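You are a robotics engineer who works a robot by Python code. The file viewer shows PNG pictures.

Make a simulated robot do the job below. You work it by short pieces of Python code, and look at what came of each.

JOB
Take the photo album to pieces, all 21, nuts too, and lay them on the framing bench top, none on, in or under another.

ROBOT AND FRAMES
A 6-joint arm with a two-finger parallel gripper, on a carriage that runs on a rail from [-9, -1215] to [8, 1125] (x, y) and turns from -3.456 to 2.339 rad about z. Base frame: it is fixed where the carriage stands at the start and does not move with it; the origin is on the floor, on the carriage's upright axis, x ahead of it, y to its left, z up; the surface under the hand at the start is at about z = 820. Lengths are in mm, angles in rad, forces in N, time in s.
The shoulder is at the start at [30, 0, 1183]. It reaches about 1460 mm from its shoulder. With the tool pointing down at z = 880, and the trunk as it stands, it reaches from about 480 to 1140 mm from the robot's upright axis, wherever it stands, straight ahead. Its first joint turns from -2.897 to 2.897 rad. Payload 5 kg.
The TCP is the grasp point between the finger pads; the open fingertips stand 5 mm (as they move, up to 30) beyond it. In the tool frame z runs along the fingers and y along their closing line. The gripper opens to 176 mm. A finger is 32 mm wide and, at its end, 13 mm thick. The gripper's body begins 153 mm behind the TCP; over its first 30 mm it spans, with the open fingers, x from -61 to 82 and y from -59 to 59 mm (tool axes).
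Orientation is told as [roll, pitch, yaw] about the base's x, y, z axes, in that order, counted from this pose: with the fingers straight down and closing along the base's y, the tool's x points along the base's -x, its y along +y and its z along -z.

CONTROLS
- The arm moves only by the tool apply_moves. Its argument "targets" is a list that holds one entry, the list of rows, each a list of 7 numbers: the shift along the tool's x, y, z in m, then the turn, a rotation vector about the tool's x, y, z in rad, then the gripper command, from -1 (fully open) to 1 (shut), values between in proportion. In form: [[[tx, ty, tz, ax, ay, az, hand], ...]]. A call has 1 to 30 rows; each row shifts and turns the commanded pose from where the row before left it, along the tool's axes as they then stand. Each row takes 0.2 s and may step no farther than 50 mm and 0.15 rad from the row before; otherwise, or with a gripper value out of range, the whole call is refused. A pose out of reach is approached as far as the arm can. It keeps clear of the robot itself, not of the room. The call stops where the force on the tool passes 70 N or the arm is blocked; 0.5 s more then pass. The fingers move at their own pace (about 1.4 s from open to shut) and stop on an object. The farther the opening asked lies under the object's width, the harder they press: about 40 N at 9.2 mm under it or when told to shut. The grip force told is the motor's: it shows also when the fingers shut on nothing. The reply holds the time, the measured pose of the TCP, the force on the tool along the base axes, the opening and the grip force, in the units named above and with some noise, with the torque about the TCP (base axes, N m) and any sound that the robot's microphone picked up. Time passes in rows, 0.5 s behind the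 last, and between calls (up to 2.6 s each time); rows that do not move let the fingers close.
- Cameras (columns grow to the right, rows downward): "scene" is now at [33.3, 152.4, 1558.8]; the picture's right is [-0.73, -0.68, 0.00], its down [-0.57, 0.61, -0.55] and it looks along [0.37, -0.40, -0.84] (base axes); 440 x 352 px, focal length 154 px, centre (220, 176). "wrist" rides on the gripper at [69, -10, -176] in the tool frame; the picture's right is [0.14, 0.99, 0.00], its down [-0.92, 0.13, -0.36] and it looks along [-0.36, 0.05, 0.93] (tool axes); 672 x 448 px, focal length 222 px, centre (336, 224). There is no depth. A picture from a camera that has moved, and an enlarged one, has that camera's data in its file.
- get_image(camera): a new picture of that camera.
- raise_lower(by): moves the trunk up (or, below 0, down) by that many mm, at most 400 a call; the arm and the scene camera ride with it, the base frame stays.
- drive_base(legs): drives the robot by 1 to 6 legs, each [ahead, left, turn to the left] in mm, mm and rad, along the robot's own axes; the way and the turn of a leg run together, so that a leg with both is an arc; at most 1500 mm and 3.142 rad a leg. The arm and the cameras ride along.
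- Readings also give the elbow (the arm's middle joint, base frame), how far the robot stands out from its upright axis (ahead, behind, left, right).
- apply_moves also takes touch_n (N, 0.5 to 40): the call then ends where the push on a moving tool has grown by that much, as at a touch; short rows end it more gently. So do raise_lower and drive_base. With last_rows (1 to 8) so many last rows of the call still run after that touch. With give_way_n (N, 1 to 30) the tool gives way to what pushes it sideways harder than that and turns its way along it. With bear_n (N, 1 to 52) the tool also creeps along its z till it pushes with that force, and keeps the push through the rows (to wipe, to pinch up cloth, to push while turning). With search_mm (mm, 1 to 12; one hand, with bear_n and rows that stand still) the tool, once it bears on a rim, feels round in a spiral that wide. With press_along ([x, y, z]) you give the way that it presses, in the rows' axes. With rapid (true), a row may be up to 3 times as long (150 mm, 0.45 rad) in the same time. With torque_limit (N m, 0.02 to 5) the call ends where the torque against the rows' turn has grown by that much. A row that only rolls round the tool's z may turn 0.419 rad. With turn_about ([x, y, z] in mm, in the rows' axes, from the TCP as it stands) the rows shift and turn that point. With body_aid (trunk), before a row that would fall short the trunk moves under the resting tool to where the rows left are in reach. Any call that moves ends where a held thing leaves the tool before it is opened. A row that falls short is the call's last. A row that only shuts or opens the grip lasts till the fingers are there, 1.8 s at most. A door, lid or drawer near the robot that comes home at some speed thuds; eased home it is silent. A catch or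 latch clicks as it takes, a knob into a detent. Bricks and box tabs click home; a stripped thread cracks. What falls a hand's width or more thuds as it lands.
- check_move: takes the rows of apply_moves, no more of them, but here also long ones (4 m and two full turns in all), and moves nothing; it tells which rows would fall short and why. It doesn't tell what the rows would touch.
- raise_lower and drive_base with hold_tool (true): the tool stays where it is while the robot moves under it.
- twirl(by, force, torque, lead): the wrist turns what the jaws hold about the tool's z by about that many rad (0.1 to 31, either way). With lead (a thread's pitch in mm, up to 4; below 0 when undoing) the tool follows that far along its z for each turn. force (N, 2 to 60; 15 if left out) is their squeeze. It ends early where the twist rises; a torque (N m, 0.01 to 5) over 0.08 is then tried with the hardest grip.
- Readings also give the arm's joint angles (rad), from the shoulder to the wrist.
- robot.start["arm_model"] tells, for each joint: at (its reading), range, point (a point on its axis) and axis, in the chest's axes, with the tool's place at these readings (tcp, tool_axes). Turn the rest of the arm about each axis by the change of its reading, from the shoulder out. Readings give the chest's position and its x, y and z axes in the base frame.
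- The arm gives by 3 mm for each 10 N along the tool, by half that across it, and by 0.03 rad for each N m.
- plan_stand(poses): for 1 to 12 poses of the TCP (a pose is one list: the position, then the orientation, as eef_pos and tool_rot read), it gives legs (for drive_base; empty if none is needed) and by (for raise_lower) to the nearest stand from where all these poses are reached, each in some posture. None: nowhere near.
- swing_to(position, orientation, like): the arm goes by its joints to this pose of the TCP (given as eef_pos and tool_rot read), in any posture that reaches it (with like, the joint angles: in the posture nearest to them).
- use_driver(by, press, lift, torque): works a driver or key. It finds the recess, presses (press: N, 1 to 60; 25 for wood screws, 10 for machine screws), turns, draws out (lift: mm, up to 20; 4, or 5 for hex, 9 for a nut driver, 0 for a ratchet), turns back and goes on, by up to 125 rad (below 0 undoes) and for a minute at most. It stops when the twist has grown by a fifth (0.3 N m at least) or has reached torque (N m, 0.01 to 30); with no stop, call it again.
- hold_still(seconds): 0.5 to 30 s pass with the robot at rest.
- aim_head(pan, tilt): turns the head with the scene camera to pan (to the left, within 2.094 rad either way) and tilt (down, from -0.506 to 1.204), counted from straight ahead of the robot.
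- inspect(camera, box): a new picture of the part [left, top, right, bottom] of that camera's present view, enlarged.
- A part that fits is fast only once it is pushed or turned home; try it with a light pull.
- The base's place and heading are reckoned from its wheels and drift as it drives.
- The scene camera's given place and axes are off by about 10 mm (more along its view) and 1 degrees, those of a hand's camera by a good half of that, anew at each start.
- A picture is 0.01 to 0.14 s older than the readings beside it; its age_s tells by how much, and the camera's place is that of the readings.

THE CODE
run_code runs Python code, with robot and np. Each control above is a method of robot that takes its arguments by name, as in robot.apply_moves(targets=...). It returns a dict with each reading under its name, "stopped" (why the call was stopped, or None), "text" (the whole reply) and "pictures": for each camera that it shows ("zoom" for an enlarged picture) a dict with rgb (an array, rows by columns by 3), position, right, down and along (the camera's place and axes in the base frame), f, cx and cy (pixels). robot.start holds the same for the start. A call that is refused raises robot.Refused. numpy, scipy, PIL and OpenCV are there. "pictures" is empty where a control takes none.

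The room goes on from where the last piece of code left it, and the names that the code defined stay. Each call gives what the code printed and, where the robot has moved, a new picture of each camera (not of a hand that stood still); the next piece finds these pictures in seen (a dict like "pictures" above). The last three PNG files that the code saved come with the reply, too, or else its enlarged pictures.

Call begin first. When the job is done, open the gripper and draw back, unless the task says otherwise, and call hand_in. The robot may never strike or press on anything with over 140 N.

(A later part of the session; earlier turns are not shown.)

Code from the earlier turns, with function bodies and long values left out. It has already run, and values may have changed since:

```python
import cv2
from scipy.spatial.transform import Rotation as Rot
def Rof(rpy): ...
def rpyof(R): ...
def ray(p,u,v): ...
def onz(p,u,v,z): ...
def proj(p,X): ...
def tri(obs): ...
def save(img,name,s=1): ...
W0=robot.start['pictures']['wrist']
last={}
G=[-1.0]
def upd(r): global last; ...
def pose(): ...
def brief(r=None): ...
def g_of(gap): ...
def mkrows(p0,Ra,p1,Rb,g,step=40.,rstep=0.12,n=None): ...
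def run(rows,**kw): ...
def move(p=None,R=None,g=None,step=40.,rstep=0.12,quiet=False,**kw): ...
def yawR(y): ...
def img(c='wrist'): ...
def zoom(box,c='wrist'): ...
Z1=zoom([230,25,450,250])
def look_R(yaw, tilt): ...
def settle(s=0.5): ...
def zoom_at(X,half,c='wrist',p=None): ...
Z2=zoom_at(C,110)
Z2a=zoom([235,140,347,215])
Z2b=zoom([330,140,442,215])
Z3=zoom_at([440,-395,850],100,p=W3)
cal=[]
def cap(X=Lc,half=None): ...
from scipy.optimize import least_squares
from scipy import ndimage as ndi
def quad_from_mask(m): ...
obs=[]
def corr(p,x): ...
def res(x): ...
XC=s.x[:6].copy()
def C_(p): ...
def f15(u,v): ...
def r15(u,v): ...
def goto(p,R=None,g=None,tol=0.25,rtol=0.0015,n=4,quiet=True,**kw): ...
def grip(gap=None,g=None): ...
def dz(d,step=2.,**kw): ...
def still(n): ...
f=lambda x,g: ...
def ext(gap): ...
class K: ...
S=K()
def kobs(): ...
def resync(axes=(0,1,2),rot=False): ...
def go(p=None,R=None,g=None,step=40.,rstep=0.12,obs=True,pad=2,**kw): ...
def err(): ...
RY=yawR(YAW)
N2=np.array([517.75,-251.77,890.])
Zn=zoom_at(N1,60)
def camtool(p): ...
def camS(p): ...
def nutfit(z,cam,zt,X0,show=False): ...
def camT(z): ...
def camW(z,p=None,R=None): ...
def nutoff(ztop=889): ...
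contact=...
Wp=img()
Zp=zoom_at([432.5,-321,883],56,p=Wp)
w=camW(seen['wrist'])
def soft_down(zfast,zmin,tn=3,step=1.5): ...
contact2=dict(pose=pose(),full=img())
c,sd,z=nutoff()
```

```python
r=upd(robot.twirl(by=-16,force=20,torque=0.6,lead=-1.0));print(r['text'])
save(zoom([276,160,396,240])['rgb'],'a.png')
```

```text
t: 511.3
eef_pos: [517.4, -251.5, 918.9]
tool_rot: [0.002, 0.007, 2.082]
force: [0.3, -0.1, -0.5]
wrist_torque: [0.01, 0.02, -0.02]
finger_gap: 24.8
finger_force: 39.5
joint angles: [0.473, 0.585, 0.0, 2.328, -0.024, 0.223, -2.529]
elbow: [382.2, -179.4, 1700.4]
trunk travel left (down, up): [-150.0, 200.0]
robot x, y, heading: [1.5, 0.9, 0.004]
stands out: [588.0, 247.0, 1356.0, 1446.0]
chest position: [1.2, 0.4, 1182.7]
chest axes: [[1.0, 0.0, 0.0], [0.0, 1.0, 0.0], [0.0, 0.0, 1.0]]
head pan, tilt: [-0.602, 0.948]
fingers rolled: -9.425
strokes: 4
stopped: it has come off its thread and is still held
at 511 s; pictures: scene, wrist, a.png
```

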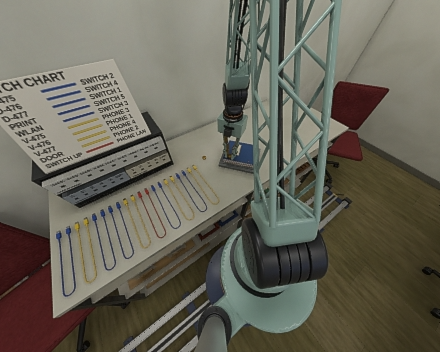

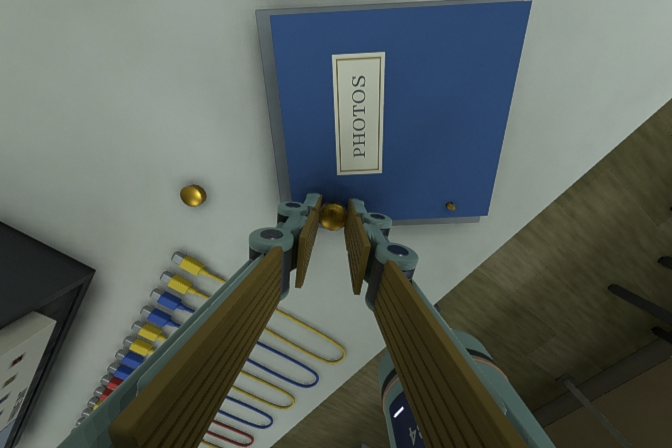

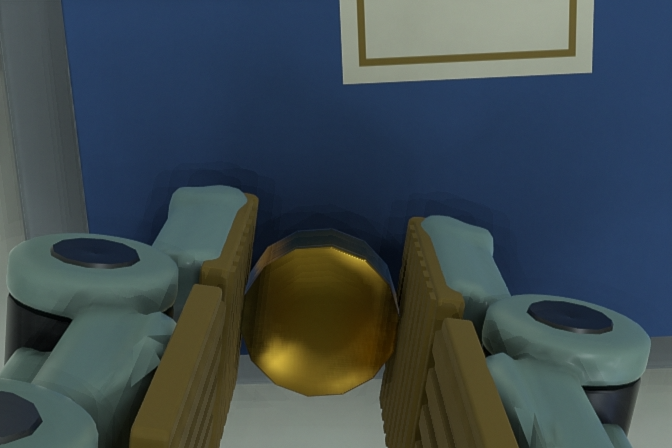

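```python
resync(rot=True);G[0]=g_of(15)
r=go(S.p+[0,0,20],step=4,touch_n=6);brief()
go(S.p+[0,0,30])
go([595,-135,950],yawR(0.0));go([595,-135,900],pad=3);print(err())
r=soft_down(862,840);brief()
grip(40);brief()
go(S.p+[0,0,20],step=10);go(S.p+[0,0,100])
```

```text
t 512.7 pos [516.3, -251.0, 940.0] rot [0.002, 0.007, 2.082] F [-0.4, 0.1, -0.3] T [-0.03, -0.01, 0.01] gap 24.8 gf 39.3 stop None 
(array([-0.3 , -0.44,  1.55]), array([ 0.5 , -0.99,  3.47]))
t 522.6 pos [594.7, -135.2, 848.8] rot [0.001, -0.002, 0.006] F [0.3, 0.9, 0.6] T [-0.02, -0.01, -0.02] gap 24.8 gf 39.4 stop stopped in row 11: the force on the tool changed by as much as was asked; the commanded pose now lies on the row's line, as far along as the tool got 
t 523.5 pos [595.9, -135.6, 848.6] rot [0.0, -0.002, 0.006] F [0.4, 0.2, 3.3] T [-0.03, -0.03, -0.02] gap 40.0 gf 0.7 stop None
at 526 s; pictures: scene, wrist
```

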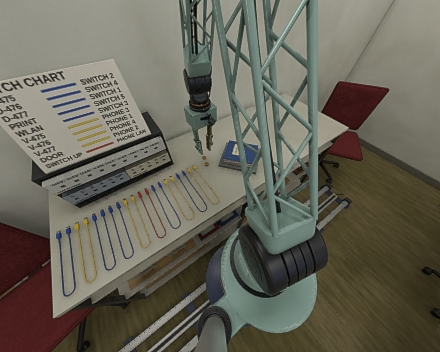

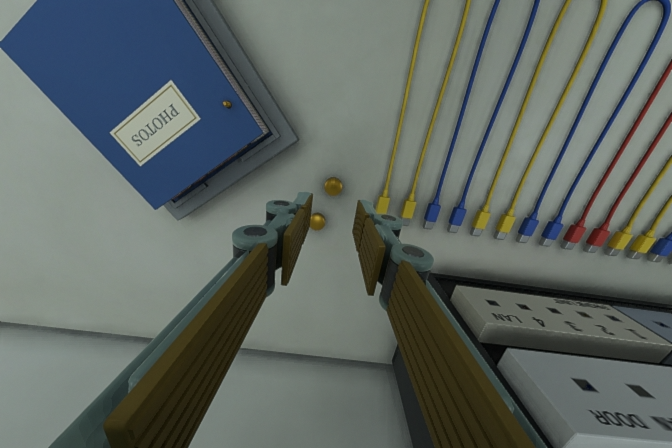

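```python
go([560,-300,1010],RY,g=-1)
go([470,-420,990],look_R(0.686,0.5))
Rl=look_R(0.75,0.95);p=np.array([450,-390,935.])
print(robot.check_move(targets=[mkrows(S.p,S.R,p,Rl,-1,n=10)])['text'])
def sideview():
    go([430,-402,935],look_R(0.686,0.75),pad=4);settle()
    w=img()
    za=zoom_at([412,-362,860],60,p=w);zb=zoom_at([478,-435,860],60,p=w)
    save(np.vstack([za['rgb'][::-1,::-1],zb['rgb'][::-1,::-1]]),'side.png',1.4)
    return w,za,zb,pose()
SV=sideview()
```

```text
every row is in reach
at 531 s; pictures: scene, wrist, side.png
```

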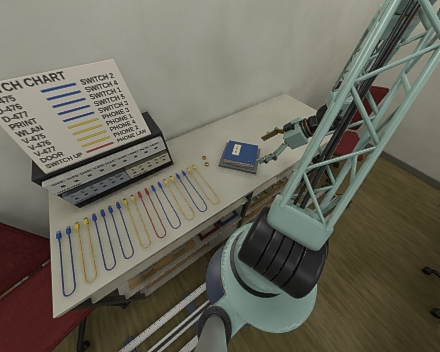

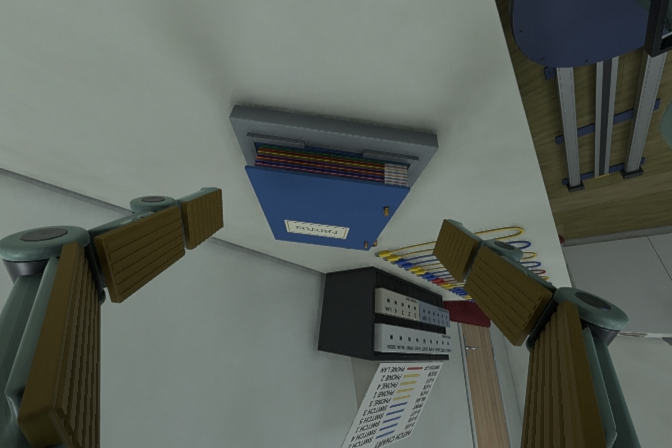

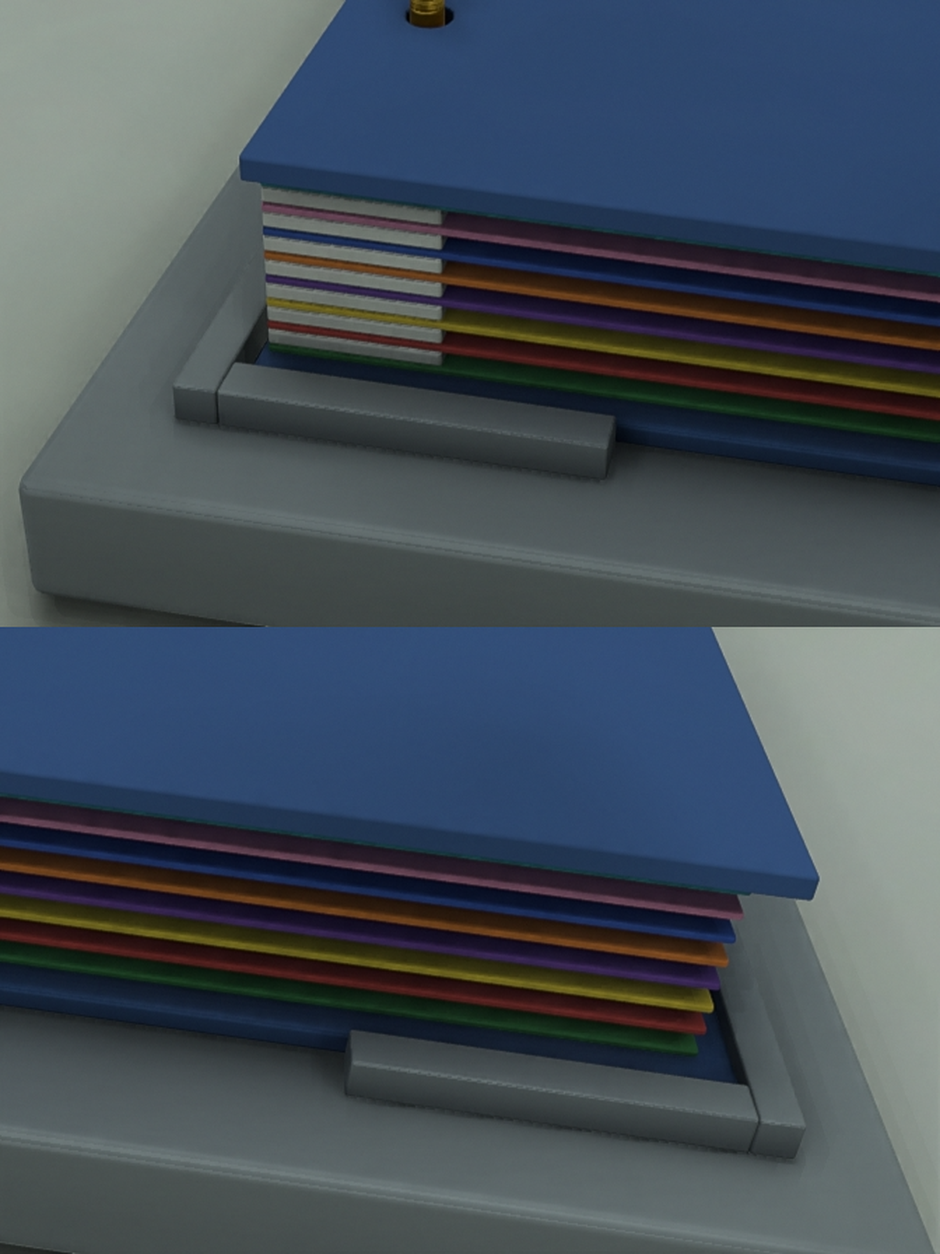

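```python
# nominal camera in tool frame
def Mof(p):
    M=np.stack([p['right'],p['down'],p['along']],1);U,_,Vt=np.linalg.svd(M);return U@Vt
Ms=[c[2][1].T@Mof(c[0]) for c in cal];ts=[c[2][1].T@(c[0]['position']-c[2][0]) for c in cal]
MN=Rot.from_matrix(Ms).mean().as_matrix();TN=np.mean(ts,0);print(TN,np.std(ts,0))
def toolpose_of(p):
    R=Mof(p)@MN.T;return p['position']-R@TN,R
def mkcam(z,p,R,x):
    M=R@MN@Rot.from_rotvec(x[:3]).as_matrix()
    return {**z,'position':p+R@(TN+MN@x[3:6]),'right':M[:,0],'down':M[:,1],'along':M[:,2]}
def r14(u,v): return 672-u/1.4,448-v/1.4
views=[]  # list of (pose,[(img,pointname,u,v)])
for (p,z,ps),q in zip(cal,obs): views.append((toolpose_of(z),[(z,'L%d'%i,*q[i]) for i in range(4)]))
views.append((toolpose_of(Z1),[(Z1,'sf',*f15(417,71)),(Z1,'ff',*f15(227,417)),(Z1,'fh',*f15(551,632)),(Z1,'sh',*f15(768,365)),(Z1,'L0',*f15(558,338)),(Z1,'L1',*f15(444,501)),(Z1,'L2',*f15(628,393)),(Z1,'L3',*f15(511,547))]))
views.append((toolpose_of(Z2),[(Z2,'sf',*f15(758,496)),(Z2,'ff',*f15(805,270)),(Z2,'fh',*f15(114,273)),(Z2,'sh',*f15(297,480)),(Z2,'L0',*f15(474,445)),(Z2,'L1',*f15(422,322)),(Z2,'L2',*f15(369,442)),(Z2,'L3',*f15(290,321))]))
views.append((toolpose_of(Z3),[(Z3,'sf',*r15(173,183)),(Z3,'ff',*r15(965,290)),(Z3,'L1',*r15(781,47)),(Z3,'L0',*r15(465,8))]))
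views.append((toolpose_of(SV[1]),[(SV[1],'sf',*r14(240,155)),(SV[2],'ff',*r14(819,879-627))]))
cz=contact
views.append((toolpose_of(cz['b']),[(cz['b'],'sf',381,245),(cz['c'],'sh',342,324),(cz['c'],'L2',120,119),(cz['d'],'L1',253,74)]))
ic=len(views)-1
def pts(y):
    cx,cy,z,yaw,a,b,lx,ly,la,lb=y
    ex=np.array([np.cos(yaw),np.sin(yaw),0]);ey=np.array([-np.sin(yaw),np.cos(yaw),0]);c=np.array([cx,cy,z])
    P={'sf':c-a/2*ex+b/2*ey,'ff':c-a/2*ex-b/2*ey,'fh':c+a/2*ex-b/2*ey,'sh':c+a/2*ex+b/2*ey}
    l=c+lx*ex+ly*ey
    P.update(L0=l-la/2*ex+lb/2*ey,L1=l-la/2*ex-lb/2*ey,L2=l+la/2*ex+lb/2*ey,L3=l+la/2*ex-lb/2*ey);return P
fing=[((262,175),(238,455)),((737,243),(688,510))]
def resBA(x,usec=True):
    P=pts(x[6:16]);out=[]
    for k,((p,R),ob) in enumerate(views):
        e=x[16+6*k:22+6*k];p2=p+e[:3];R2=Rot.from_rotvec(e[3:]).as_matrix()@R
        out+= [e[:3]/0.7,e[3:]/0.0025]
        for z,n,u,v in ob: out.append((proj(mkcam(z,p2,R2,x),P[n])-[u,v])/(0.5 if k<10 else 0.8))
        if k==ic and usec: out.append([(p2[2]-30.0-x[8])/0.3,(880.4-x[8])/0.7])
    c=mkcam(Zn,np.zeros(3),np.eye(3),x)
    m=np.mean([onz(c,*f15(*uv),30.0) for pr in fing for uv in pr],0)
    out.append(m[:2]/[0.5,0.15])
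    return np.concatenate(out)
x0=np.r_[XC,518.5,-339.5,878,0.686,188,160.5,28,-11,40,90,np.zeros(6*len(views))]
for usec in (False,True):
    sb=least_squares(resBA,x0,args=(usec,),x_scale='jac')
    cov=np.linalg.inv(sb.jac.T@sb.jac)
    print(usec,'chi2',2*sb.cost,len(sb.fun)-len(x0));print(sb.x[:3]*57.3,sb.x[3:6],np.sqrt(np.diag(cov))[3:6]);print(sb.x[6:16],sb.x[9],np.sqrt(np.diag(cov))[6:16])
print(sb.x[16:].reshape(-1,6)*[1,1,1,1e3,1e3,1e3])
```

```text
[  69.22  -10.42 -175.21] [1.8  0.71 0.33]
False chi2 46.18531194226168 118
[ 0.07 -0.13  0.05] [ 3.34  0.72 11.43] [0.46 0.49 1.37]
[ 518.13 -339.83  880.07    0.69  188.22  161.78   30.4   -10.01   40.31   90.49] 0.6868857211100514 [0.32 0.28 0.66 0.   0.71 0.6  0.18 0.17 0.16 0.34]
True chi2 46.49954668287882 120
[ 0.07 -0.13  0.05] [ 3.33  0.74 11.56] [0.46 0.44 0.92]
[ 518.15 -339.81  880.08    0.69  188.15  161.72   30.38  -10.02   40.29   90.45] 0.6868563235839855 [0.31 0.26 0.35 0.   0.63 0.52 0.17 0.17 0.14 0.29]
[[ 0.03  0.16 -0.12  0.05 -0.1  -0.27]
 [ 0.97  0.02  0.23 -0.16 -0.85 -0.25]
 [ 0.72 -0.18  0.21  0.26 -0.47 -0.57]
 [ 0.24  0.27  0.5   1.17  0.42 -0.39]
 [ 0.14  0.4   0.14  0.85 -0.25 -0.02]
 [ 0.06 -0.57  0.07 -0.41 -0.18  2.05]
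 [ 0.54 -0.6   0.22 -0.33 -0.33  0.08]
 [ 0.03  0.25 -0.1   0.43  0.18  0.18]
 [-0.25  0.09 -0.07  0.17 -0.03 -0.55]
 [-1.79  0.32 -0.78  0.78  0.97 -0.2 ]
 [-0.43 -0.37  0.26 -0.74  1.18 -0.67]
 [ 0.24  0.55  0.17  0.17 -1.04 -0.31]
 [-0.26 -0.07  0.59 -0.77 -1.02  1.  ]
 [-1.2  -0.49 -0.72 -0.75  0.72  0.46]
 [ 0.96  0.22 -0.28  1.26  0.7  -2.11]]
at 531 s; pictures: none, as the robot has not moved
```

```python
print(np.array(ts))
XB=sb.x.copy()
c=mkcam(Zn,np.zeros(3),np.eye(3),XB);CT={k:c[k] for k in ('position','right','down','along')};print(CT)
for pr in fing:
    for uv in pr: print(onz(c,*f15(*uv),30.2))
def vcam(k,z):
    (p,R),_=views[k];e=XB[16+6*k:22+6*k];return mkcam(z,p+e[:3],Rot.from_rotvec(e[3:]).as_matrix()@R,XB)
YAW=0.6869;AC=np.array([XB[6],XB[7],0]);RA=Rot.from_euler('z',YAW).as_matrix();RY=yawR(YAW)
def toA(X): return (np.asarray(X)-AC)@RA
def frA(a): return AC+np.asarray(a,float)@RA.T
def r13(u,v): return 672-u/1.3,448-v/1.3
a2=vcam(11,Z2a);b2=vcam(11,Z2b);sa=vcam(13,SV[1]);sb_=vcam(13,SV[2])
for n,(p1,p2) in dict(pink=((316,733),(743,911)),orange=((318,776),(728,960)),yellow=((319,817),(714,1005)),red=((320,836),(706,1028)),green=((321,856),(698,1049)),rimtop=((240,906),(806,1127)),rimbot=((241,933),(798,1157)),covbot=((282,713),(815,899))).items():
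    X,e=tri([(b2,*r13(p1[0],p1[1]-582)),(sb_,*r14(p2[0],p2[1]-627))]);print(n,toA(X),e)
def onplaneA(cam,u,v,ax,val):
    o=toA(cam['position']);d=ray(cam,u,v)@RA;return o+d*(val-o[ax])/d[ax]
for n,uv in dict(sp_top=(262,186),sp_bot=(269,342),in_top=(442,212),in_top_b=(442,226),in_bot_t=(442,352),in_bot=(442,364)).items(): print(n,onplaneA(sa,*r14(*uv),0,-90))
print('pink head',onplaneA(a2,*r13(666,139),1,-74))
```

```text
[[  70.86  -11.48 -175.06]
 [  70.75  -10.15 -175.04]
 [  70.99   -8.78 -174.81]
 [  71.64  -10.02 -175.23]
 [  70.07  -11.25 -175.86]
 [  68.36  -10.06 -175.  ]
 [  68.5   -10.47 -175.12]
 [  67.35  -10.79 -174.85]
 [  67.76  -10.66 -175.3 ]
 [  65.93  -10.49 -175.76]]
{'position': array([  64.84,   -6.44, -164.7 ]), 'right': array([0.14, 0.99, 0.  ]), 'down': array([-0.92,  0.13, -0.36]), 'along': array([-0.36,  0.05,  0.93])}
[ 15.88 -25.91  30.2 ]
[-16.42 -25.69  30.2 ]
[15.47 25.41 30.2 ]
[-16.11  25.58  30.2 ]
pink [-89.9  -75.51 869.84] [array([-1.94,  2.05]), array([-1.47, -2.93])]
orange [-89.92 -75.58 861.85] [array([-1.66,  1.71]), array([-1.26, -2.47])]
yellow [-89.97 -75.7  854.19] [array([-1.83,  1.84]), array([-1.39, -2.68])]
red [-90.03 -75.55 850.32] [array([-1.5 ,  1.49]), array([-1.14, -2.18])]
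green [-89.95 -75.5  846.42] [array([-1.75,  1.74]), array([-1.33, -2.54])]
rimtop [-100.75  -86.88  846.13] [array([-1.92,  1.72]), array([-1.55, -2.6 ])]
rimbot [-100.87  -87.15  841.09] [array([-1.68,  1.49]), array([-1.35, -2.26])]
covbot [-94.21 -81.25 876.95] [array([-0.61,  0.63]), array([-0.47, -0.9 ])]
sp_top [-90.    79.95 872.62]
sp_bot [-90.    80.24 846.71]
in_top [-90.    56.23 872.37]
in_top_b [-90.    56.24 870.14]
in_bot_t [-90.    56.28 849.16]
in_bot [-90.    56.29 847.08]
pink head [ 91.31 -74.   868.5 ]
at 531 s; pictures: none, as the robot has not moved
```

```python
go([480,-400,990],look_R(YAW,0.4))
go(frA([0,0,960]),RY);go(frA([0,0,915]),pad=4)
r=robot.get_image(camera='wrist');print(r.keys());print(toolpose_of(r['pictures']['wrist'])[0],rpyof(toolpose_of(r['pictures']['wrist'])[1])*1000,last['eef_pos'],last['tool_rot'])
def bil(im,uv):
    return np.stack([ndi.map_coordinates(im[...,c],[uv[...,1]-0.5,uv[...,0]-0.5],order=1,mode='nearest') for c in range(3)],-1)
# piece frame: x along spine (foot->head), y toward spine, z up, origin at centre of top face. RP0: piece axes in tool frame when aligned
RP0=np.diag([-1.,1,-1])
def fit_rect(zs,a,b,t0,rv0=(0,0,0),free=(0,1,2,3,4,5),wins=(5,2.5,1.2),show=None,edges=(0,1,2,3),size_free=False):
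    x=np.r_[t0,rv0,a,b].astype(float)
    ims=[cv2.GaussianBlur(z['rgb'].astype(np.float32),(0,0),0.9) for z in zs];cams=[camT(z) for z in zs]
    def geo(x,e,s):
        a,b=x[6:8]
        P={0:(np.c_[s*a/2,0*s+b/2,0*s],[0,1,0]),1:(np.c_[s*a/2,0*s-b/2,0*s],[0,-1,0]),2:(np.c_[0*s-a/2,s*b/2,0*s],[-1,0,0]),3:(np.c_[0*s+a/2,s*b/2,0*s],[1,0,0])}[e]
        R=RP0@Rot.from_rotvec(x[3:6]).as_matrix()
        return P[0]@R.T+x[:3],R@np.array(P[1],float),R
    free=list(free)+([6,7] if size_free else [])
    for w in wins:
        D=[]
        for im,cam in zip(ims,cams):
            H,W=im.shape[:2]
            for e in edges:
                s=np.linspace(-0.94,0.94,60 if (e<2 or b>50) else 12);P,n,R=geo(x,e,s)
                o=np.arange(-w-1.5,w+1.51,0.1)
                uv=proj(cam,P[:,None]+o[None,:,None]*n)
                ok=(uv[...,0].min(1)>2)&(uv[...,0].max(1)<W-2)&(uv[...,1].min(1)>2)&(uv[...,1].max(1)<H-2)
                if ok.sum()<3: continue
                pr=bil(im,uv[ok]);s=s[ok];uv=uv[ok]
                ins=pr[:,:6].mean(1);ch=ins/(ins.sum(1,keepdims=True)+1e-6)
                ref=fit_rect.ref
                good=np.linalg.norm(ch-ref/ref.sum(),axis=1)<0.07
                prc=pr/(pr.sum(2,keepdims=True)+20)
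                feat=np.concatenate([prc*250,np.log(pr.sum(2,keepdims=True)+20)*25],2)
                gr=np.linalg.norm(ndi.gaussian_filter1d(feat,2.5,axis=1,order=1),axis=2)
                gr2=np.linalg.norm(ndi.gaussian_filter1d(pr,2.5,axis=1,order=1),axis=2)
                gr[:,:15]=0;gr[:,-15:]=0
                for i in np.where(good)[0]:
                    g=gr[i];pk=np.where((g[1:-1]>=g[:-2])&(g[1:-1]>g[2:])&(g[1:-1]>max(0.5*g.max(),0.35)))[0]+1
                    if len(pk)==0: continue
                    k=pk[0];lo,hi=max(k-5,0),k+6;wt=gr2[i,lo:hi]**3
                    kk=(np.arange(lo,hi)*wt).sum()/wt.sum()
                    D.append((cam,e,s[i],np.array([np.interp(kk,np.arange(len(o)),uv[i,:,j]) for j in (0,1)])))
        O=np.array([d[0]['position'] for d in D]);V=np.array([ray(d[0],*d[3]) for d in D]);E=np.array([d[1] for d in D])
        def rs(y):
            xx=x.copy();xx[free]=y;R=RP0@Rot.from_rotvec(xx[3:6]).as_matrix()
            o=(O-xx[:3])@R;v=V@R;q=o-v*(o[:,2]/v[:,2])[:,None]
            r=np.select([E==0,E==1,E==2,E==3],[q[:,1]-xx[7]/2,-q[:,1]-xx[7]/2,-q[:,0]-xx[6]/2,q[:,0]-xx[6]/2])
            return r
        so=least_squares(rs,x[free],loss='cauchy',f_scale=0.3 if w>2 else 0.15,x_scale=np.array([1,1,1,.01,.01,.01,1,1])[free]);x[free]=so.x
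    inl=abs(so.fun)<0.35
    info=dict(n=[int((inl&(E==e)).sum()) for e in range(4)],tot=len(D),sd=round(float(so.fun[inl].std()),3))
    if show:
        out=[]
        for z,cam in zip(zs,cams):
            im=z['rgb'].copy()
            for d,i in zip(D,inl):
                if d[0] is cam: cv2.circle(im,tuple(int(v) for v in d[3]),1,(0,255,0) if i else (255,0,0),-1)
            out.append(im)
        save(np.vstack(out),show,1.3)
    return x,info
fit_rect.ref=np.array([40,66,112.])
def piece_zoom(t0,a,b):
    c=camT({'f':222.3,'cx':336,'cy':224})
    uv=proj(c,np.array([[sx*(a/2+8),sy*(b/2+8),0] for sx in(-1,1) for sy in(-1,1)])+t0)
    lo,hi=uv.min(0),uv.max(0);m=(lo+hi)/2;hw=max((hi-lo)[0]/2,(hi-lo)[1]/2*1.5)
    return zoom([m[0]-hw,max(m[1]-hw/1.5,0),m[0]+hw,m[1]+hw/1.5])
t0=np.array([0,0,915-880.1]);z=piece_zoom(t0,188,162)
x,info=fit_rect([z],188.15,161.72,t0,show='a.png');print(x[:3],x[3:6]*1000,info)
```

```text
dict_keys(['stopped', 'text', 'taken', 'pictures'])
[ 517.02 -341.09  916.96] [  0.99   3.51 685.1 ] [518.4, -339.5, 917.0] [0.0, 0.002, 0.684]
[-1.29 -0.42 36.45] [-2.32  5.7   8.22] {'n': [52, 60, 60, 60], 'tot': 240, 'sd': 0.124}
at 535 s; pictures: scene, wrist, a.png
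```

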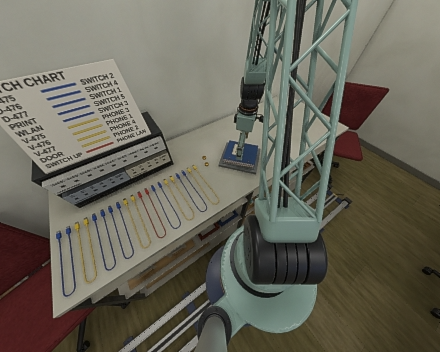

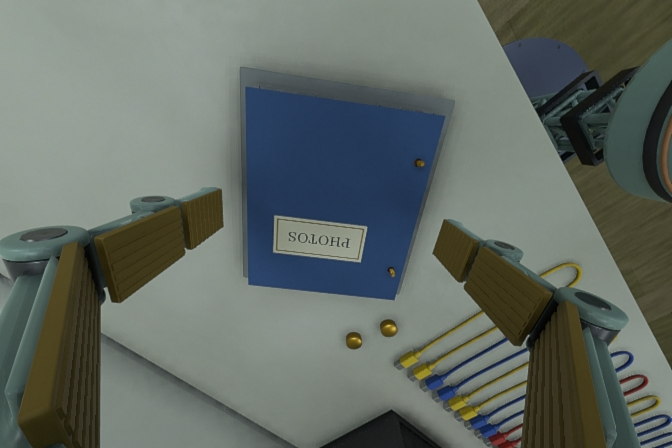

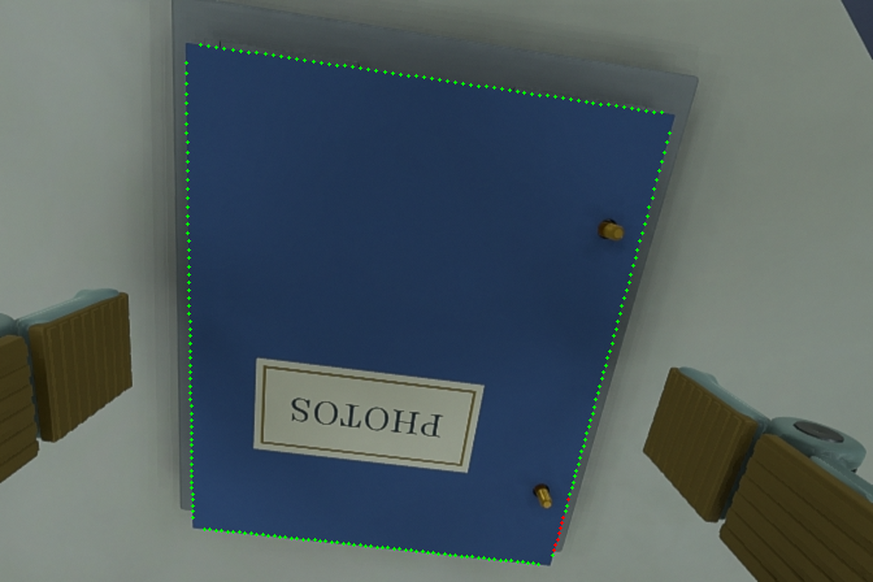

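```python
for zc in (915,905,896,905,915):
    go(frA([0,0,zc]),pad=5)
    t0=np.array([0,0,zc+1.5-880.1]);z=piece_zoom(t0,188,162)
    x,info=fit_rect([z],188.15,161.72,t0,free=(0,1,2,3,4,5,6),show='a.png')
    pp,pR=toolpose_of(z)
    print(zc,x[:3],x[3:6]*1000,x[6],info,'| pic',toA(pp),(rpyof(pR)-[0,0,YAW])*1000,'| read',toA(last['eef_pos']),(np.array(last['tool_rot'])-[0,0,YAW])*1000)
```

```text
915 [-1.01 -0.49 35.26] [-2.51 -1.08  8.23] 187.40064707695979 {'n': [60, 60, 60, 60], 'tot': 240, 'sd': 0.046} | pic [ -2.35  -0.37 916.22] [ 0.7   4.1  -1.62] | read [  0.14  -0.23 914.7 ] [ 0.   2.  -2.9]
905 [-0.78  0.19 25.34] [-2.45 -0.73  8.29] 187.38919603440777 {'n': [60, 60, 60, 60], 'tot': 240, 'sd': 0.048} | pic [ -1.    -0.81 905.93] [ 1.02  4.01 -2.41] | read [ -0.24  -0.69 906.7 ] [ 0.   2.  -2.9]
896 [-0.85 -0.03 15.54] [-2.36 -0.98  8.31] 187.37824514186767 {'n': [60, 60, 60, 60], 'tot': 240, 'sd': 0.053} | pic [ -2.81  -0.85 895.25] [-0.87  4.82 -0.98] | read [  0.51   0.38 896.5 ] [ 0.   2.  -2.9]
905 [-0.89  0.01 23.97] [-2.5  -0.98  8.19] 187.3956271055461 {'n': [60, 60, 60, 60], 'tot': 240, 'sd': 0.049} | pic [ -0.86  -0.33 904.32] [-0.44  3.98 -1.26] | read [ -1.13   0.43 904.2 ] [ 0.   2.  -2.9]
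915 [-1.81 -1.16 33.61] [-2.55 -0.88  8.29] 187.42620588682334 {'n': [60, 60, 60, 60], 'tot': 240, 'sd': 0.044} | pic [ -2.45  -0.05 914.2 ] [-0.24  2.8  -2.34] | read [ -1.28   2.62 913.5 ] [ 0.   2.  -2.9]
at 542 s; pictures: scene, wrist, a.png
```

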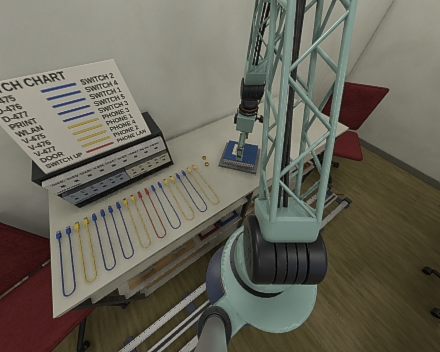

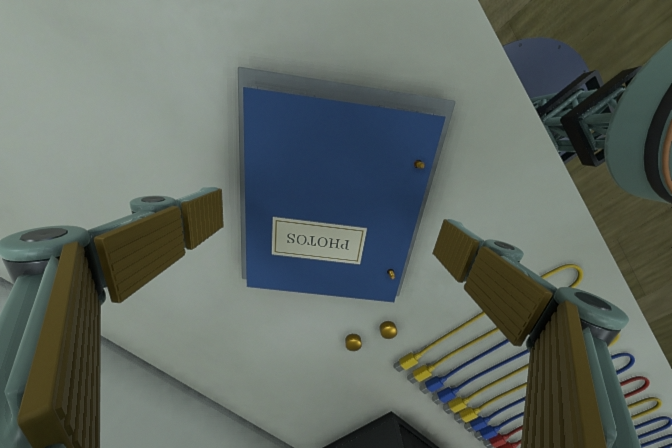

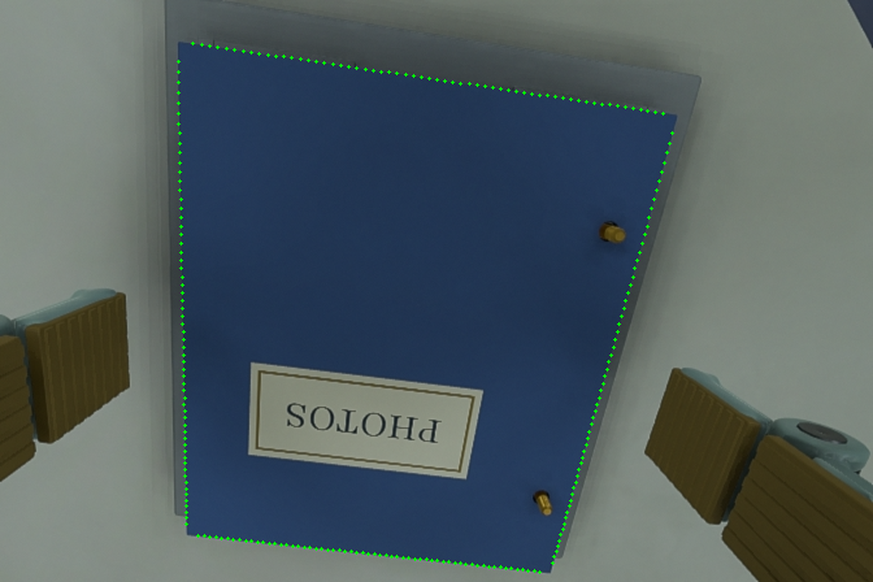

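```python
for cc,n in ((contact,[-54.3,68.8]),(contact2,[55,68.8])):
    x,info=fit_rect([cc['full']],187.39,161.72,np.array([n[0],-n[1],30.]),wins=(4,2.5,1.5));print(x[:3],x[3:6]*1000,info)
def rel(t,rv=(0,0,0),step=3.,pad=4,**kw):
    # shift in tool axes (mm) and turn
    t=np.asarray(t,float);R=S.R@Rot.from_rotvec(rv).as_matrix()
    return go(S.p+S.R@t,R,step=step,pad=pad,obs=False,**kw)
def measure(a,b,t0,show=None,**kw):
    z=piece_zoom(np.asarray(t0,float),a,b);x,info=fit_rect([z],a,b,t0,show=show,**kw);measure.z=z
    return x,info
def servo(a,b,t0,target,tol=(0.6,0.35,0.3),rtol=0.002,n=6,verbose=True,**kw):
    t=np.array(t0,float);target=np.array(target,float)
    for i in range(n+1):
        x,info=measure(a,b,t,**kw)
        e=x[:3]-target;rv=RP0@x[3:6]
        if verbose: print('   servo',x[:3],x[3:6]*1000,info['n'],info['sd'])
        if min(info['n'][:2])<15 or min(info['n'][2:])<6 or np.linalg.norm(x[:3]-t)>7 or abs(rv).max()>0.04: raise RuntimeError('bad fit %s %s'%(x,info))
        if (np.all(abs(e)<tol) and abs(rv).max()<rtol) or i==n: break
        rvv=np.where(abs(rv)>rtol*0.5,rv,0);ee=np.where(abs(e)>np.array(tol)*0.5,e,0)
        rel(ee,rvv);t=x[:3]-ee
    return x
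x=servo(187.39,161.72,[0,0,34],[0,0,18])
grip(170)
x=servo(187.39,161.72,x[:3],[0,0,12])
brief()
```

```text
[-53.39 -68.99  31.62] [1.97 1.76 0.59] {'n': [31, 54, 57, 16], 'tot': 185, 'sd': 0.182}
[ 56.09 -67.91  31.12] [-2.67  4.55  5.24] {'n': [47, 55, 3, 29], 'tot': 142, 'sd': 0.153}
   servo [-1.75 -1.2  33.61] [-2.63 -1.21  8.21] [60, 60, 60, 60] 0.045
   servo [ 0.1   0.79 18.32] [-2.69 -0.89  0.  ] [60, 60, 60, 60] 0.054
   servo [ 1.11  0.63 18.39] [ 6.34  1.19 -0.17] [60, 60, 60, 60] 0.051
   servo [-0.71 -0.09 17.92] [-1.84 -1.11 -0.  ] [60, 60, 60, 60] 0.054
   servo [ 0.25 -0.29 17.9 ] [-2.53 -1.05 -0.14] [60, 60, 60, 60] 0.053
   servo [ 0.27 -0.27 17.93] [-2.2  -1.21 -0.13] [60, 60, 60, 60] 0.056
   servo [ 0.57  0.84 17.94] [ 6.22  1.43 -0.05] [60, 60, 60, 60] 0.049
   servo [ 0.03  0.97 17.39] [ 6.23  1.27 -0.17] [60, 60, 60, 60] 0.049
   servo [ 0.68 -0.62 12.55] [-1.95 -1.22 -0.15] [60, 60, 60, 60] 0.064
   servo [-0.29 -0.33 11.54] [-2.18 -1.19  0.14] [60, 60, 60, 60] 0.062
   servo [-0.3  -0.36 12.53] [-2.28 -1.22 -0.1 ] [60, 60, 60, 60] 0.059
   servo [-0.03  0.67 11.56] [6.3  1.12 0.02] [60, 60, 60, 60] 0.055
   servo [ 0.16  0.2  12.58] [-4.51  7.32 -0.09] [60, 60, 60, 60] 0.067
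   servo [ 0.09  0.27 11.59] [-2.2  -1.37  0.1 ] [60, 60, 60, 60] 0.063
t 557.0 pos [519.0, -338.5, 892.2] rot [0.0, 0.004, 0.693] F [-0.5, 0.7, -0.4] T [0.01, 0.03, -0.02] gap 169.8 gf 0.1 stop None
at 557 s; pictures: scene, wrist, 372_zoom.png, 374_zoom.png, 376_zoom.png
```

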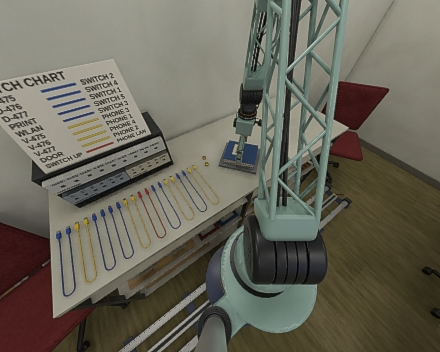

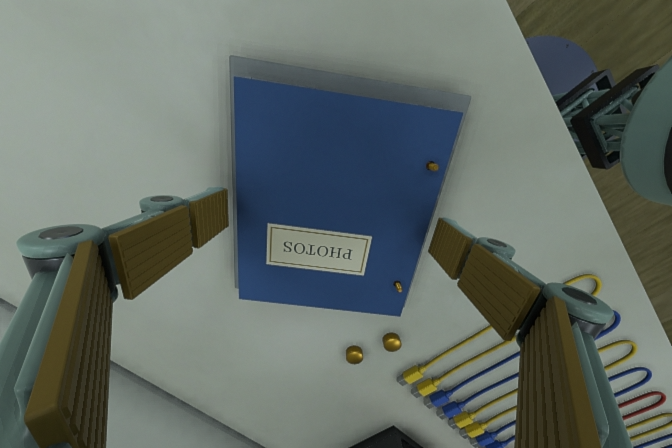

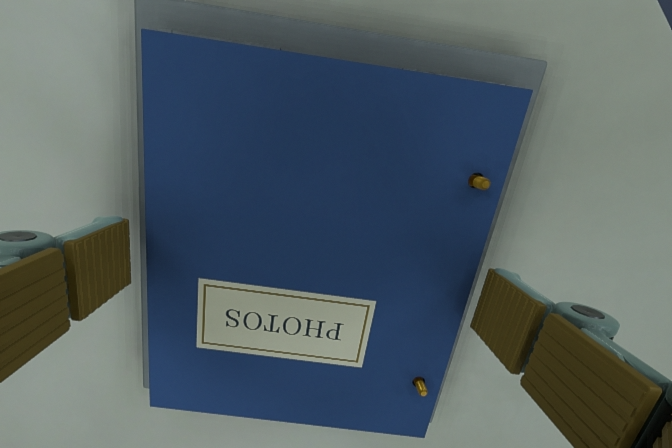

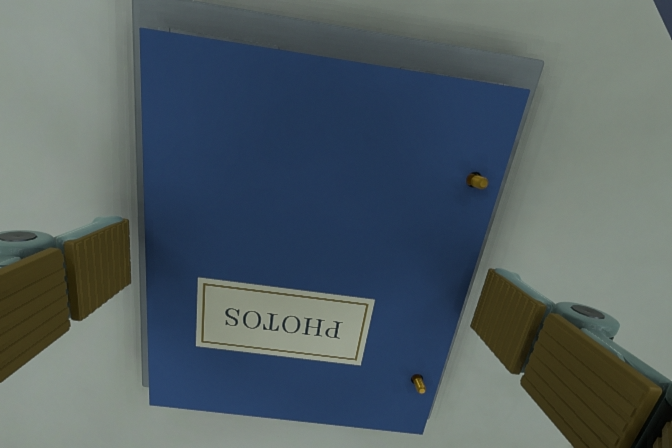

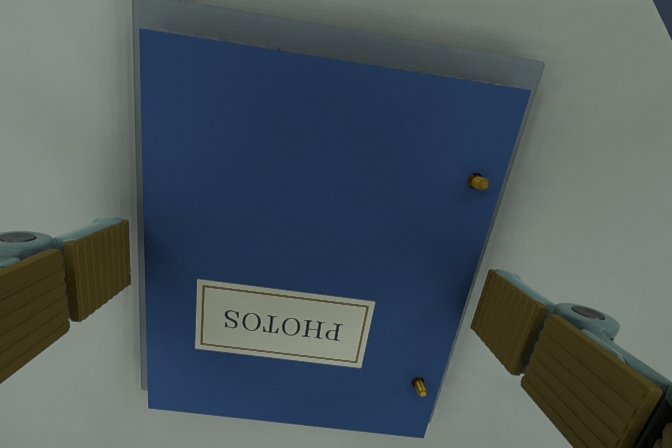

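```python
TOL=(0.9,0.55,0.55)
def servo(a,b,t0,target,tol=TOL,rtol=0.0055,n=5,verbose=True,**kw):
    t=np.array(t0,float);target=np.array(target,float);tol=np.array(tol)
    for i in range(n+1):
        x,info=measure(a,b,t,**kw)
        e=x[:3]-target;rv=RP0@x[3:6]
        if verbose: print('   servo',x[:3],x[3:6]*1000,info['n'],info['sd'])
        if min(info['n'][:2])<15 or min(info['n'][2:])<6 or np.linalg.norm(x[:3]-t)>7 or abs(rv).max()>0.04: raise RuntimeError('bad fit %s %s'%(x,info))
        if (np.all(abs(e)<tol) and abs(rv).max()<rtol) or i==n: break
        rvv=np.where(abs(rv)>rtol,rv,0);ee=np.where(abs(e)>tol*0.8,e,0)
        rel(ee,rvv);t=x[:3]-ee
    return x
print(ext(161),ext(170))
x=servo(187.39,161.72,x[:3],[0,0.3,9.0])
for gp in (164,158):
    grip(gp);settle();brief()
x,info=measure(187.39,161.72,x[:3]);print(x[:3],x[3:6]*1000,info)
def tipzoom(name='tips.png',gap=None):
    gap=gap or last['finger_gap'];c=camT({'f':222.3,'cx':336,'cy':224});out=[]
    for sy in (-1,1):
        u,v=proj(c,np.array([0,sy*gap/2,ext(gap)]));out.append(zoom([u-56,v-37,u+56,v+38])['rgb'])
    save(np.hstack(out),name);return out
tz=tipzoom()
```

```text
11.414488657556944 7.735508817367872
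   servo [ 0.08  0.26 11.61] [-1.87 -1.32  0.14] [60, 60, 60, 60] 0.064
   servo [0.08 0.27 9.07] [-1.94 -1.38  0.18] [60, 60, 60, 60] 0.07
t 559.6 pos [518.8, -339.7, 889.7] rot [0.0, 0.004, 0.693] F [0.4, -0.3, 0.9] T [0.04, 0.02, 0.02] gap 163.5 gf 0.1 stop None 
t 561.1 pos [518.9, -339.8, 892.1] rot [0.011, 0.002, 0.695] F [0.1, -1.7, 6.1] T [0.3, 0.18, 0.01] gap 158.5 gf 2.8 stop None 
[ 0.03  1.55 10.92] [-19.03   0.22  -2.5 ] {'n': [48, 60, 60, 60], 'tot': 228, 'sd': 0.065}
at 561 s; pictures: scene, wrist, tips.png
```

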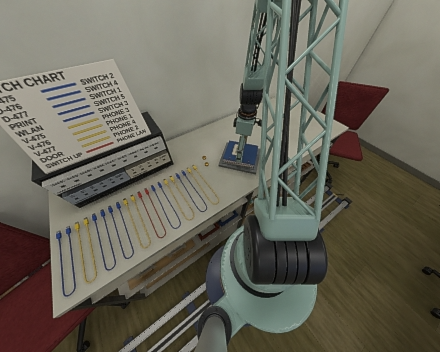

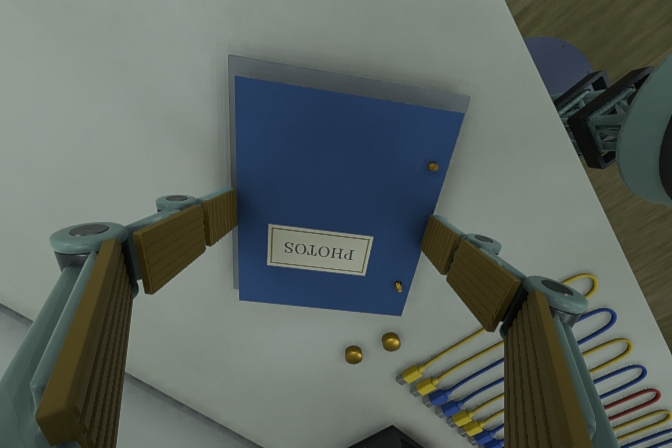

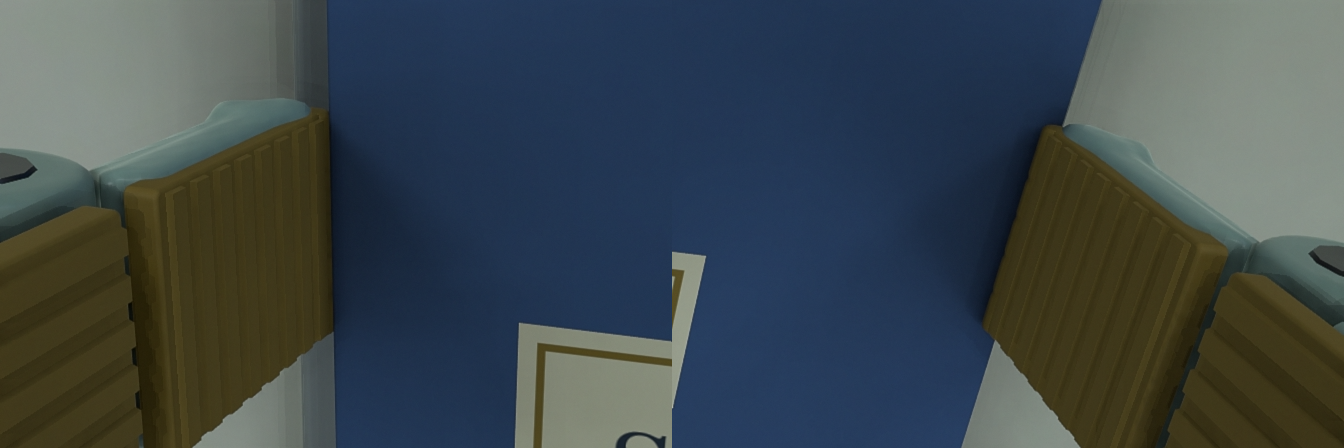

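```python
grip(171);settle();brief()
x=servo(187.39,161.72,[0,0.3,9],[0,0.0,7.0])
for gp in (165,162,159,156):
    grip(gp);settle();brief()
    x,info=measure(187.39,161.72,x[:3]);print(x[:3],x[3:6]*1000,info)
    if last['force'][2]>4: break
tz=tipzoom()
```

```text
t 563.1 pos [519.1, -340.0, 892.4] rot [0.014, 0.003, 0.696] F [0.7, -0.1, -0.3] T [0.01, 0.02, -0.01] gap 171.0 gf 0.0 stop None 
   servo [ 0.07  1.75 11.39] [-16.98  -0.81  -1.89] [60, 60, 60, 60] 0.066
   servo [-0.33  0.14  4.09] [15.56  1.43 -2.2 ] [60, 60, 60, 59] 0.062
   servo [-0.38  0.02  7.52] [ 1.82 -2.19 -2.23] [60, 60, 60, 60] 0.066
t 566.9 pos [517.1, -338.8, 887.9] rot [-0.005, 0.004, 0.694] F [0.0, 0.2, -0.1] T [-0.03, -0.02, 0.02] gap 164.8 gf 0.1 stop None 
[-0.38 -0.02  7.51] [ 2.27 -2.55 -2.21] {'n': [60, 60, 60, 60], 'tot': 240, 'sd': 0.078}
t 568.4 pos [517.1, -338.8, 887.9] rot [-0.005, 0.004, 0.694] F [0.0, 0.1, 0.0] T [-0.01, 0.0, 0.0] gap 162.0 gf 0.5 stop None 
[-0.36 -0.2   7.56] [ 1.4  -2.1  -2.39] {'n': [60, 60, 60, 60], 'tot': 240, 'sd': 0.072}
t 569.9 pos [517.1, -338.8, 888.1] rot [-0.005, 0.004, 0.694] F [0.3, -0.9, -0.4] T [-0.04, -0.01, 0.02] gap 162.0 gf 10.6 stop None 
[-0.35 -0.23  7.72] [ 2.39 -2.08 -2.39] {'n': [60, 60, 60, 60], 'tot': 240, 'sd': 0.076}
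t 571.5 pos [517.1, -338.8, 888.2] rot [-0.005, 0.004, 0.694] F [-0.1, 1.0, 3.4] T [0.07, 0.04, 0.01] gap 162.0 gf 22.9 stop None 
[-0.34 -0.23  7.85] [ 2.29 -2.39 -2.25] {'n': [60, 60, 60, 60], 'tot': 240, 'sd': 0.072}
at 571 s; pictures: scene, wrist, tips.png
```

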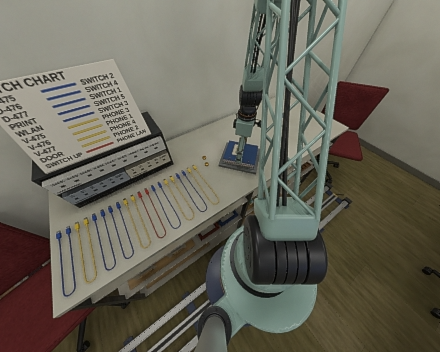

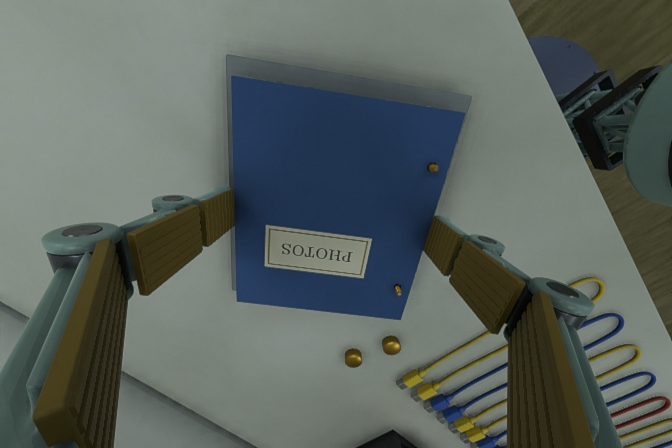

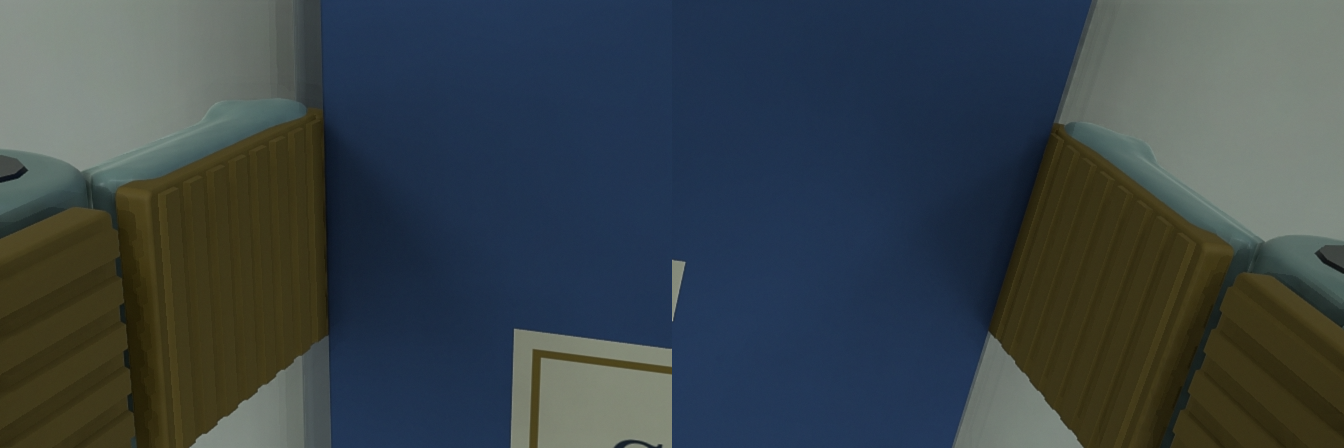

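```python
r=rel([0,0,-5],step=1.0);brief()
x,info=measure(187.39,161.72,x[:3]);print(x[:3],x[3:6]*1000,info)
if abs(last['force'][2])<5 and abs(x[2]-7.7)<1:
    r=rel([0,0,-20],step=2.0,touch_n=5);brief()
    x,info=measure(187.39,161.72,x[:3]);print(x[:3],x[3:6]*1000,info)
    settle(1.5);print(last['mean force'])
zs=zoom_at(frA([0,0,880]),56,c='scene');save(zs['rgb'],'a.png',2)
```

```text
t 573.3 pos [517.0, -338.0, 893.2] rot [-0.005, 0.004, 0.693] F [0.2, -0.8, -0.6] T [-0.03, 0.02, -0.03] gap 162.0 gf 22.6 stop None 
[-0.31 -0.29  8.02] [ 2.14 -3.96 -1.89] {'n': [60, 60, 60, 60], 'tot': 240, 'sd': 0.073}
t 576.0 pos [516.8, -337.4, 914.6] rot [-0.005, 0.004, 0.694] F [0.3, 0.3, -1.2] T [-0.02, -0.04, 0.03] gap 162.0 gf 22.1 stop None 
[-0.29 -0.26  8.09] [ 2.47 -4.86 -2.01] {'n': [60, 60, 60, 60], 'tot': 240, 'sd': 0.085}
[0.28, -0.03, -0.87]
at 578 s; pictures: scene, wrist, a.png
```

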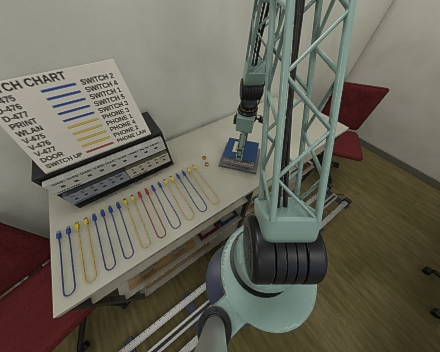

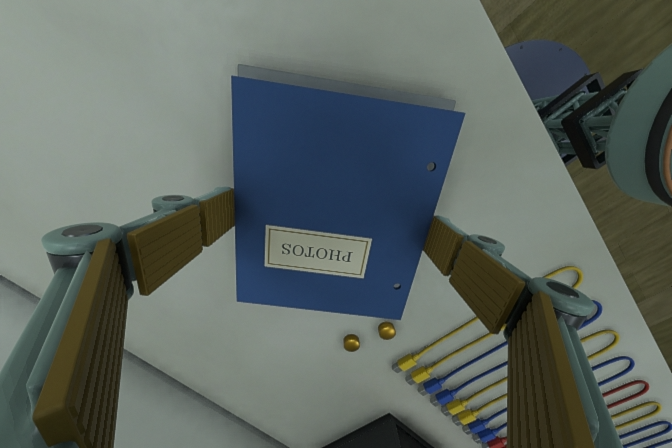

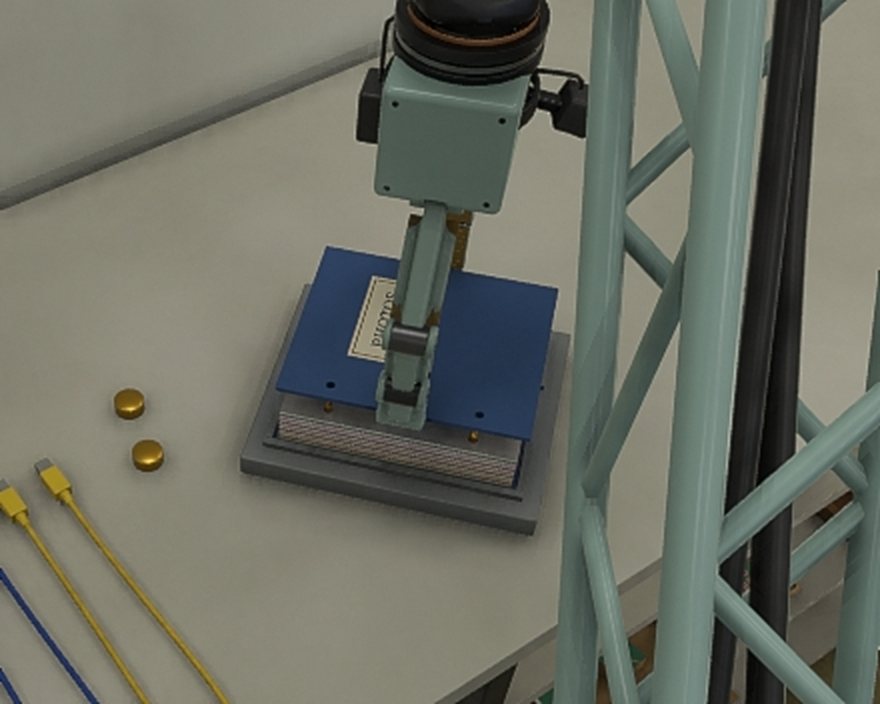

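```python
resync()
go(S.p+[0,0,30],step=15)
print('corner',onz(ims_[0],226,146,820) if 'ims_' in globals() else None)
print([onz(W0,*uv,820) for uv in [(0,215),(3,230)]])
robot.aim_head(pan=-1.0,tilt=0.7);sc=img('scene')
zs=zoom([130,90,330,250],'scene');save(zs['rgb'],'a.png',2)
cols=(400,602,804);rows=(-595,-775,-955,-1135)
for y in rows:
    for xx in cols:
        t=robot.check_move(targets=[mkrows(S.p,S.R,[xx,y,831],yawR(0),G[0],n=1)])['text'];print(xx,y,t[:200].replace('\n',' '))
print(robot.plan_stand(poses=[[804,-955,831,0,0,0],[602,-1135,831,0,0,0],[*frA([0,69,900]),0,0,YAW],[400,-595,831,0,0,0]])['text'])
```

```text
corner None
[array([  722.02, -1237.52,   820.  ]), array([  758.38, -1245.18,   820.  ])]
400 -595 every row is in reach
602 -595 every row is in reach
804 -595 every row is in reach
400 -775 every row is in reach
602 -775 every row is in reach
804 -775 every row is in reach
400 -955 every row is in reach
602 -955 every row is in reach
804 -955 would fall short: row 1 (row 1: the arm is stretched; short by 111.0 mm and 0.122 rad; no clear posture reaches the last pose from here; with body_aid the robot looks for a place from which the rows a
400 -1135 would fall short: row 1 (row 1: the arm is stretched; short by 78.0 mm and 0.052 rad; no clear posture reaches the last pose from here; it does with the tool turned by [-0.524, 0.0, 0.0] rad about the
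602 -1135 would fall short: row 1 (row 1: the arm is stretched; short by 160.0 mm and 0.14 rad; no clear posture reaches the last pose from here; with body_aid the robot looks for a place from which the rows ar
804 -1135 would fall short: row 1 (row 1: the arm is stretched; short by 263.0 mm and 0.209 rad; no clear posture reaches the last pose from here; with body_aid the robot looks for a place from which the rows a
legs: [[-2.7, -381.9, 0.0]]
by: 100.0
at 580 s; pictures: scene, wrist, a.png
```

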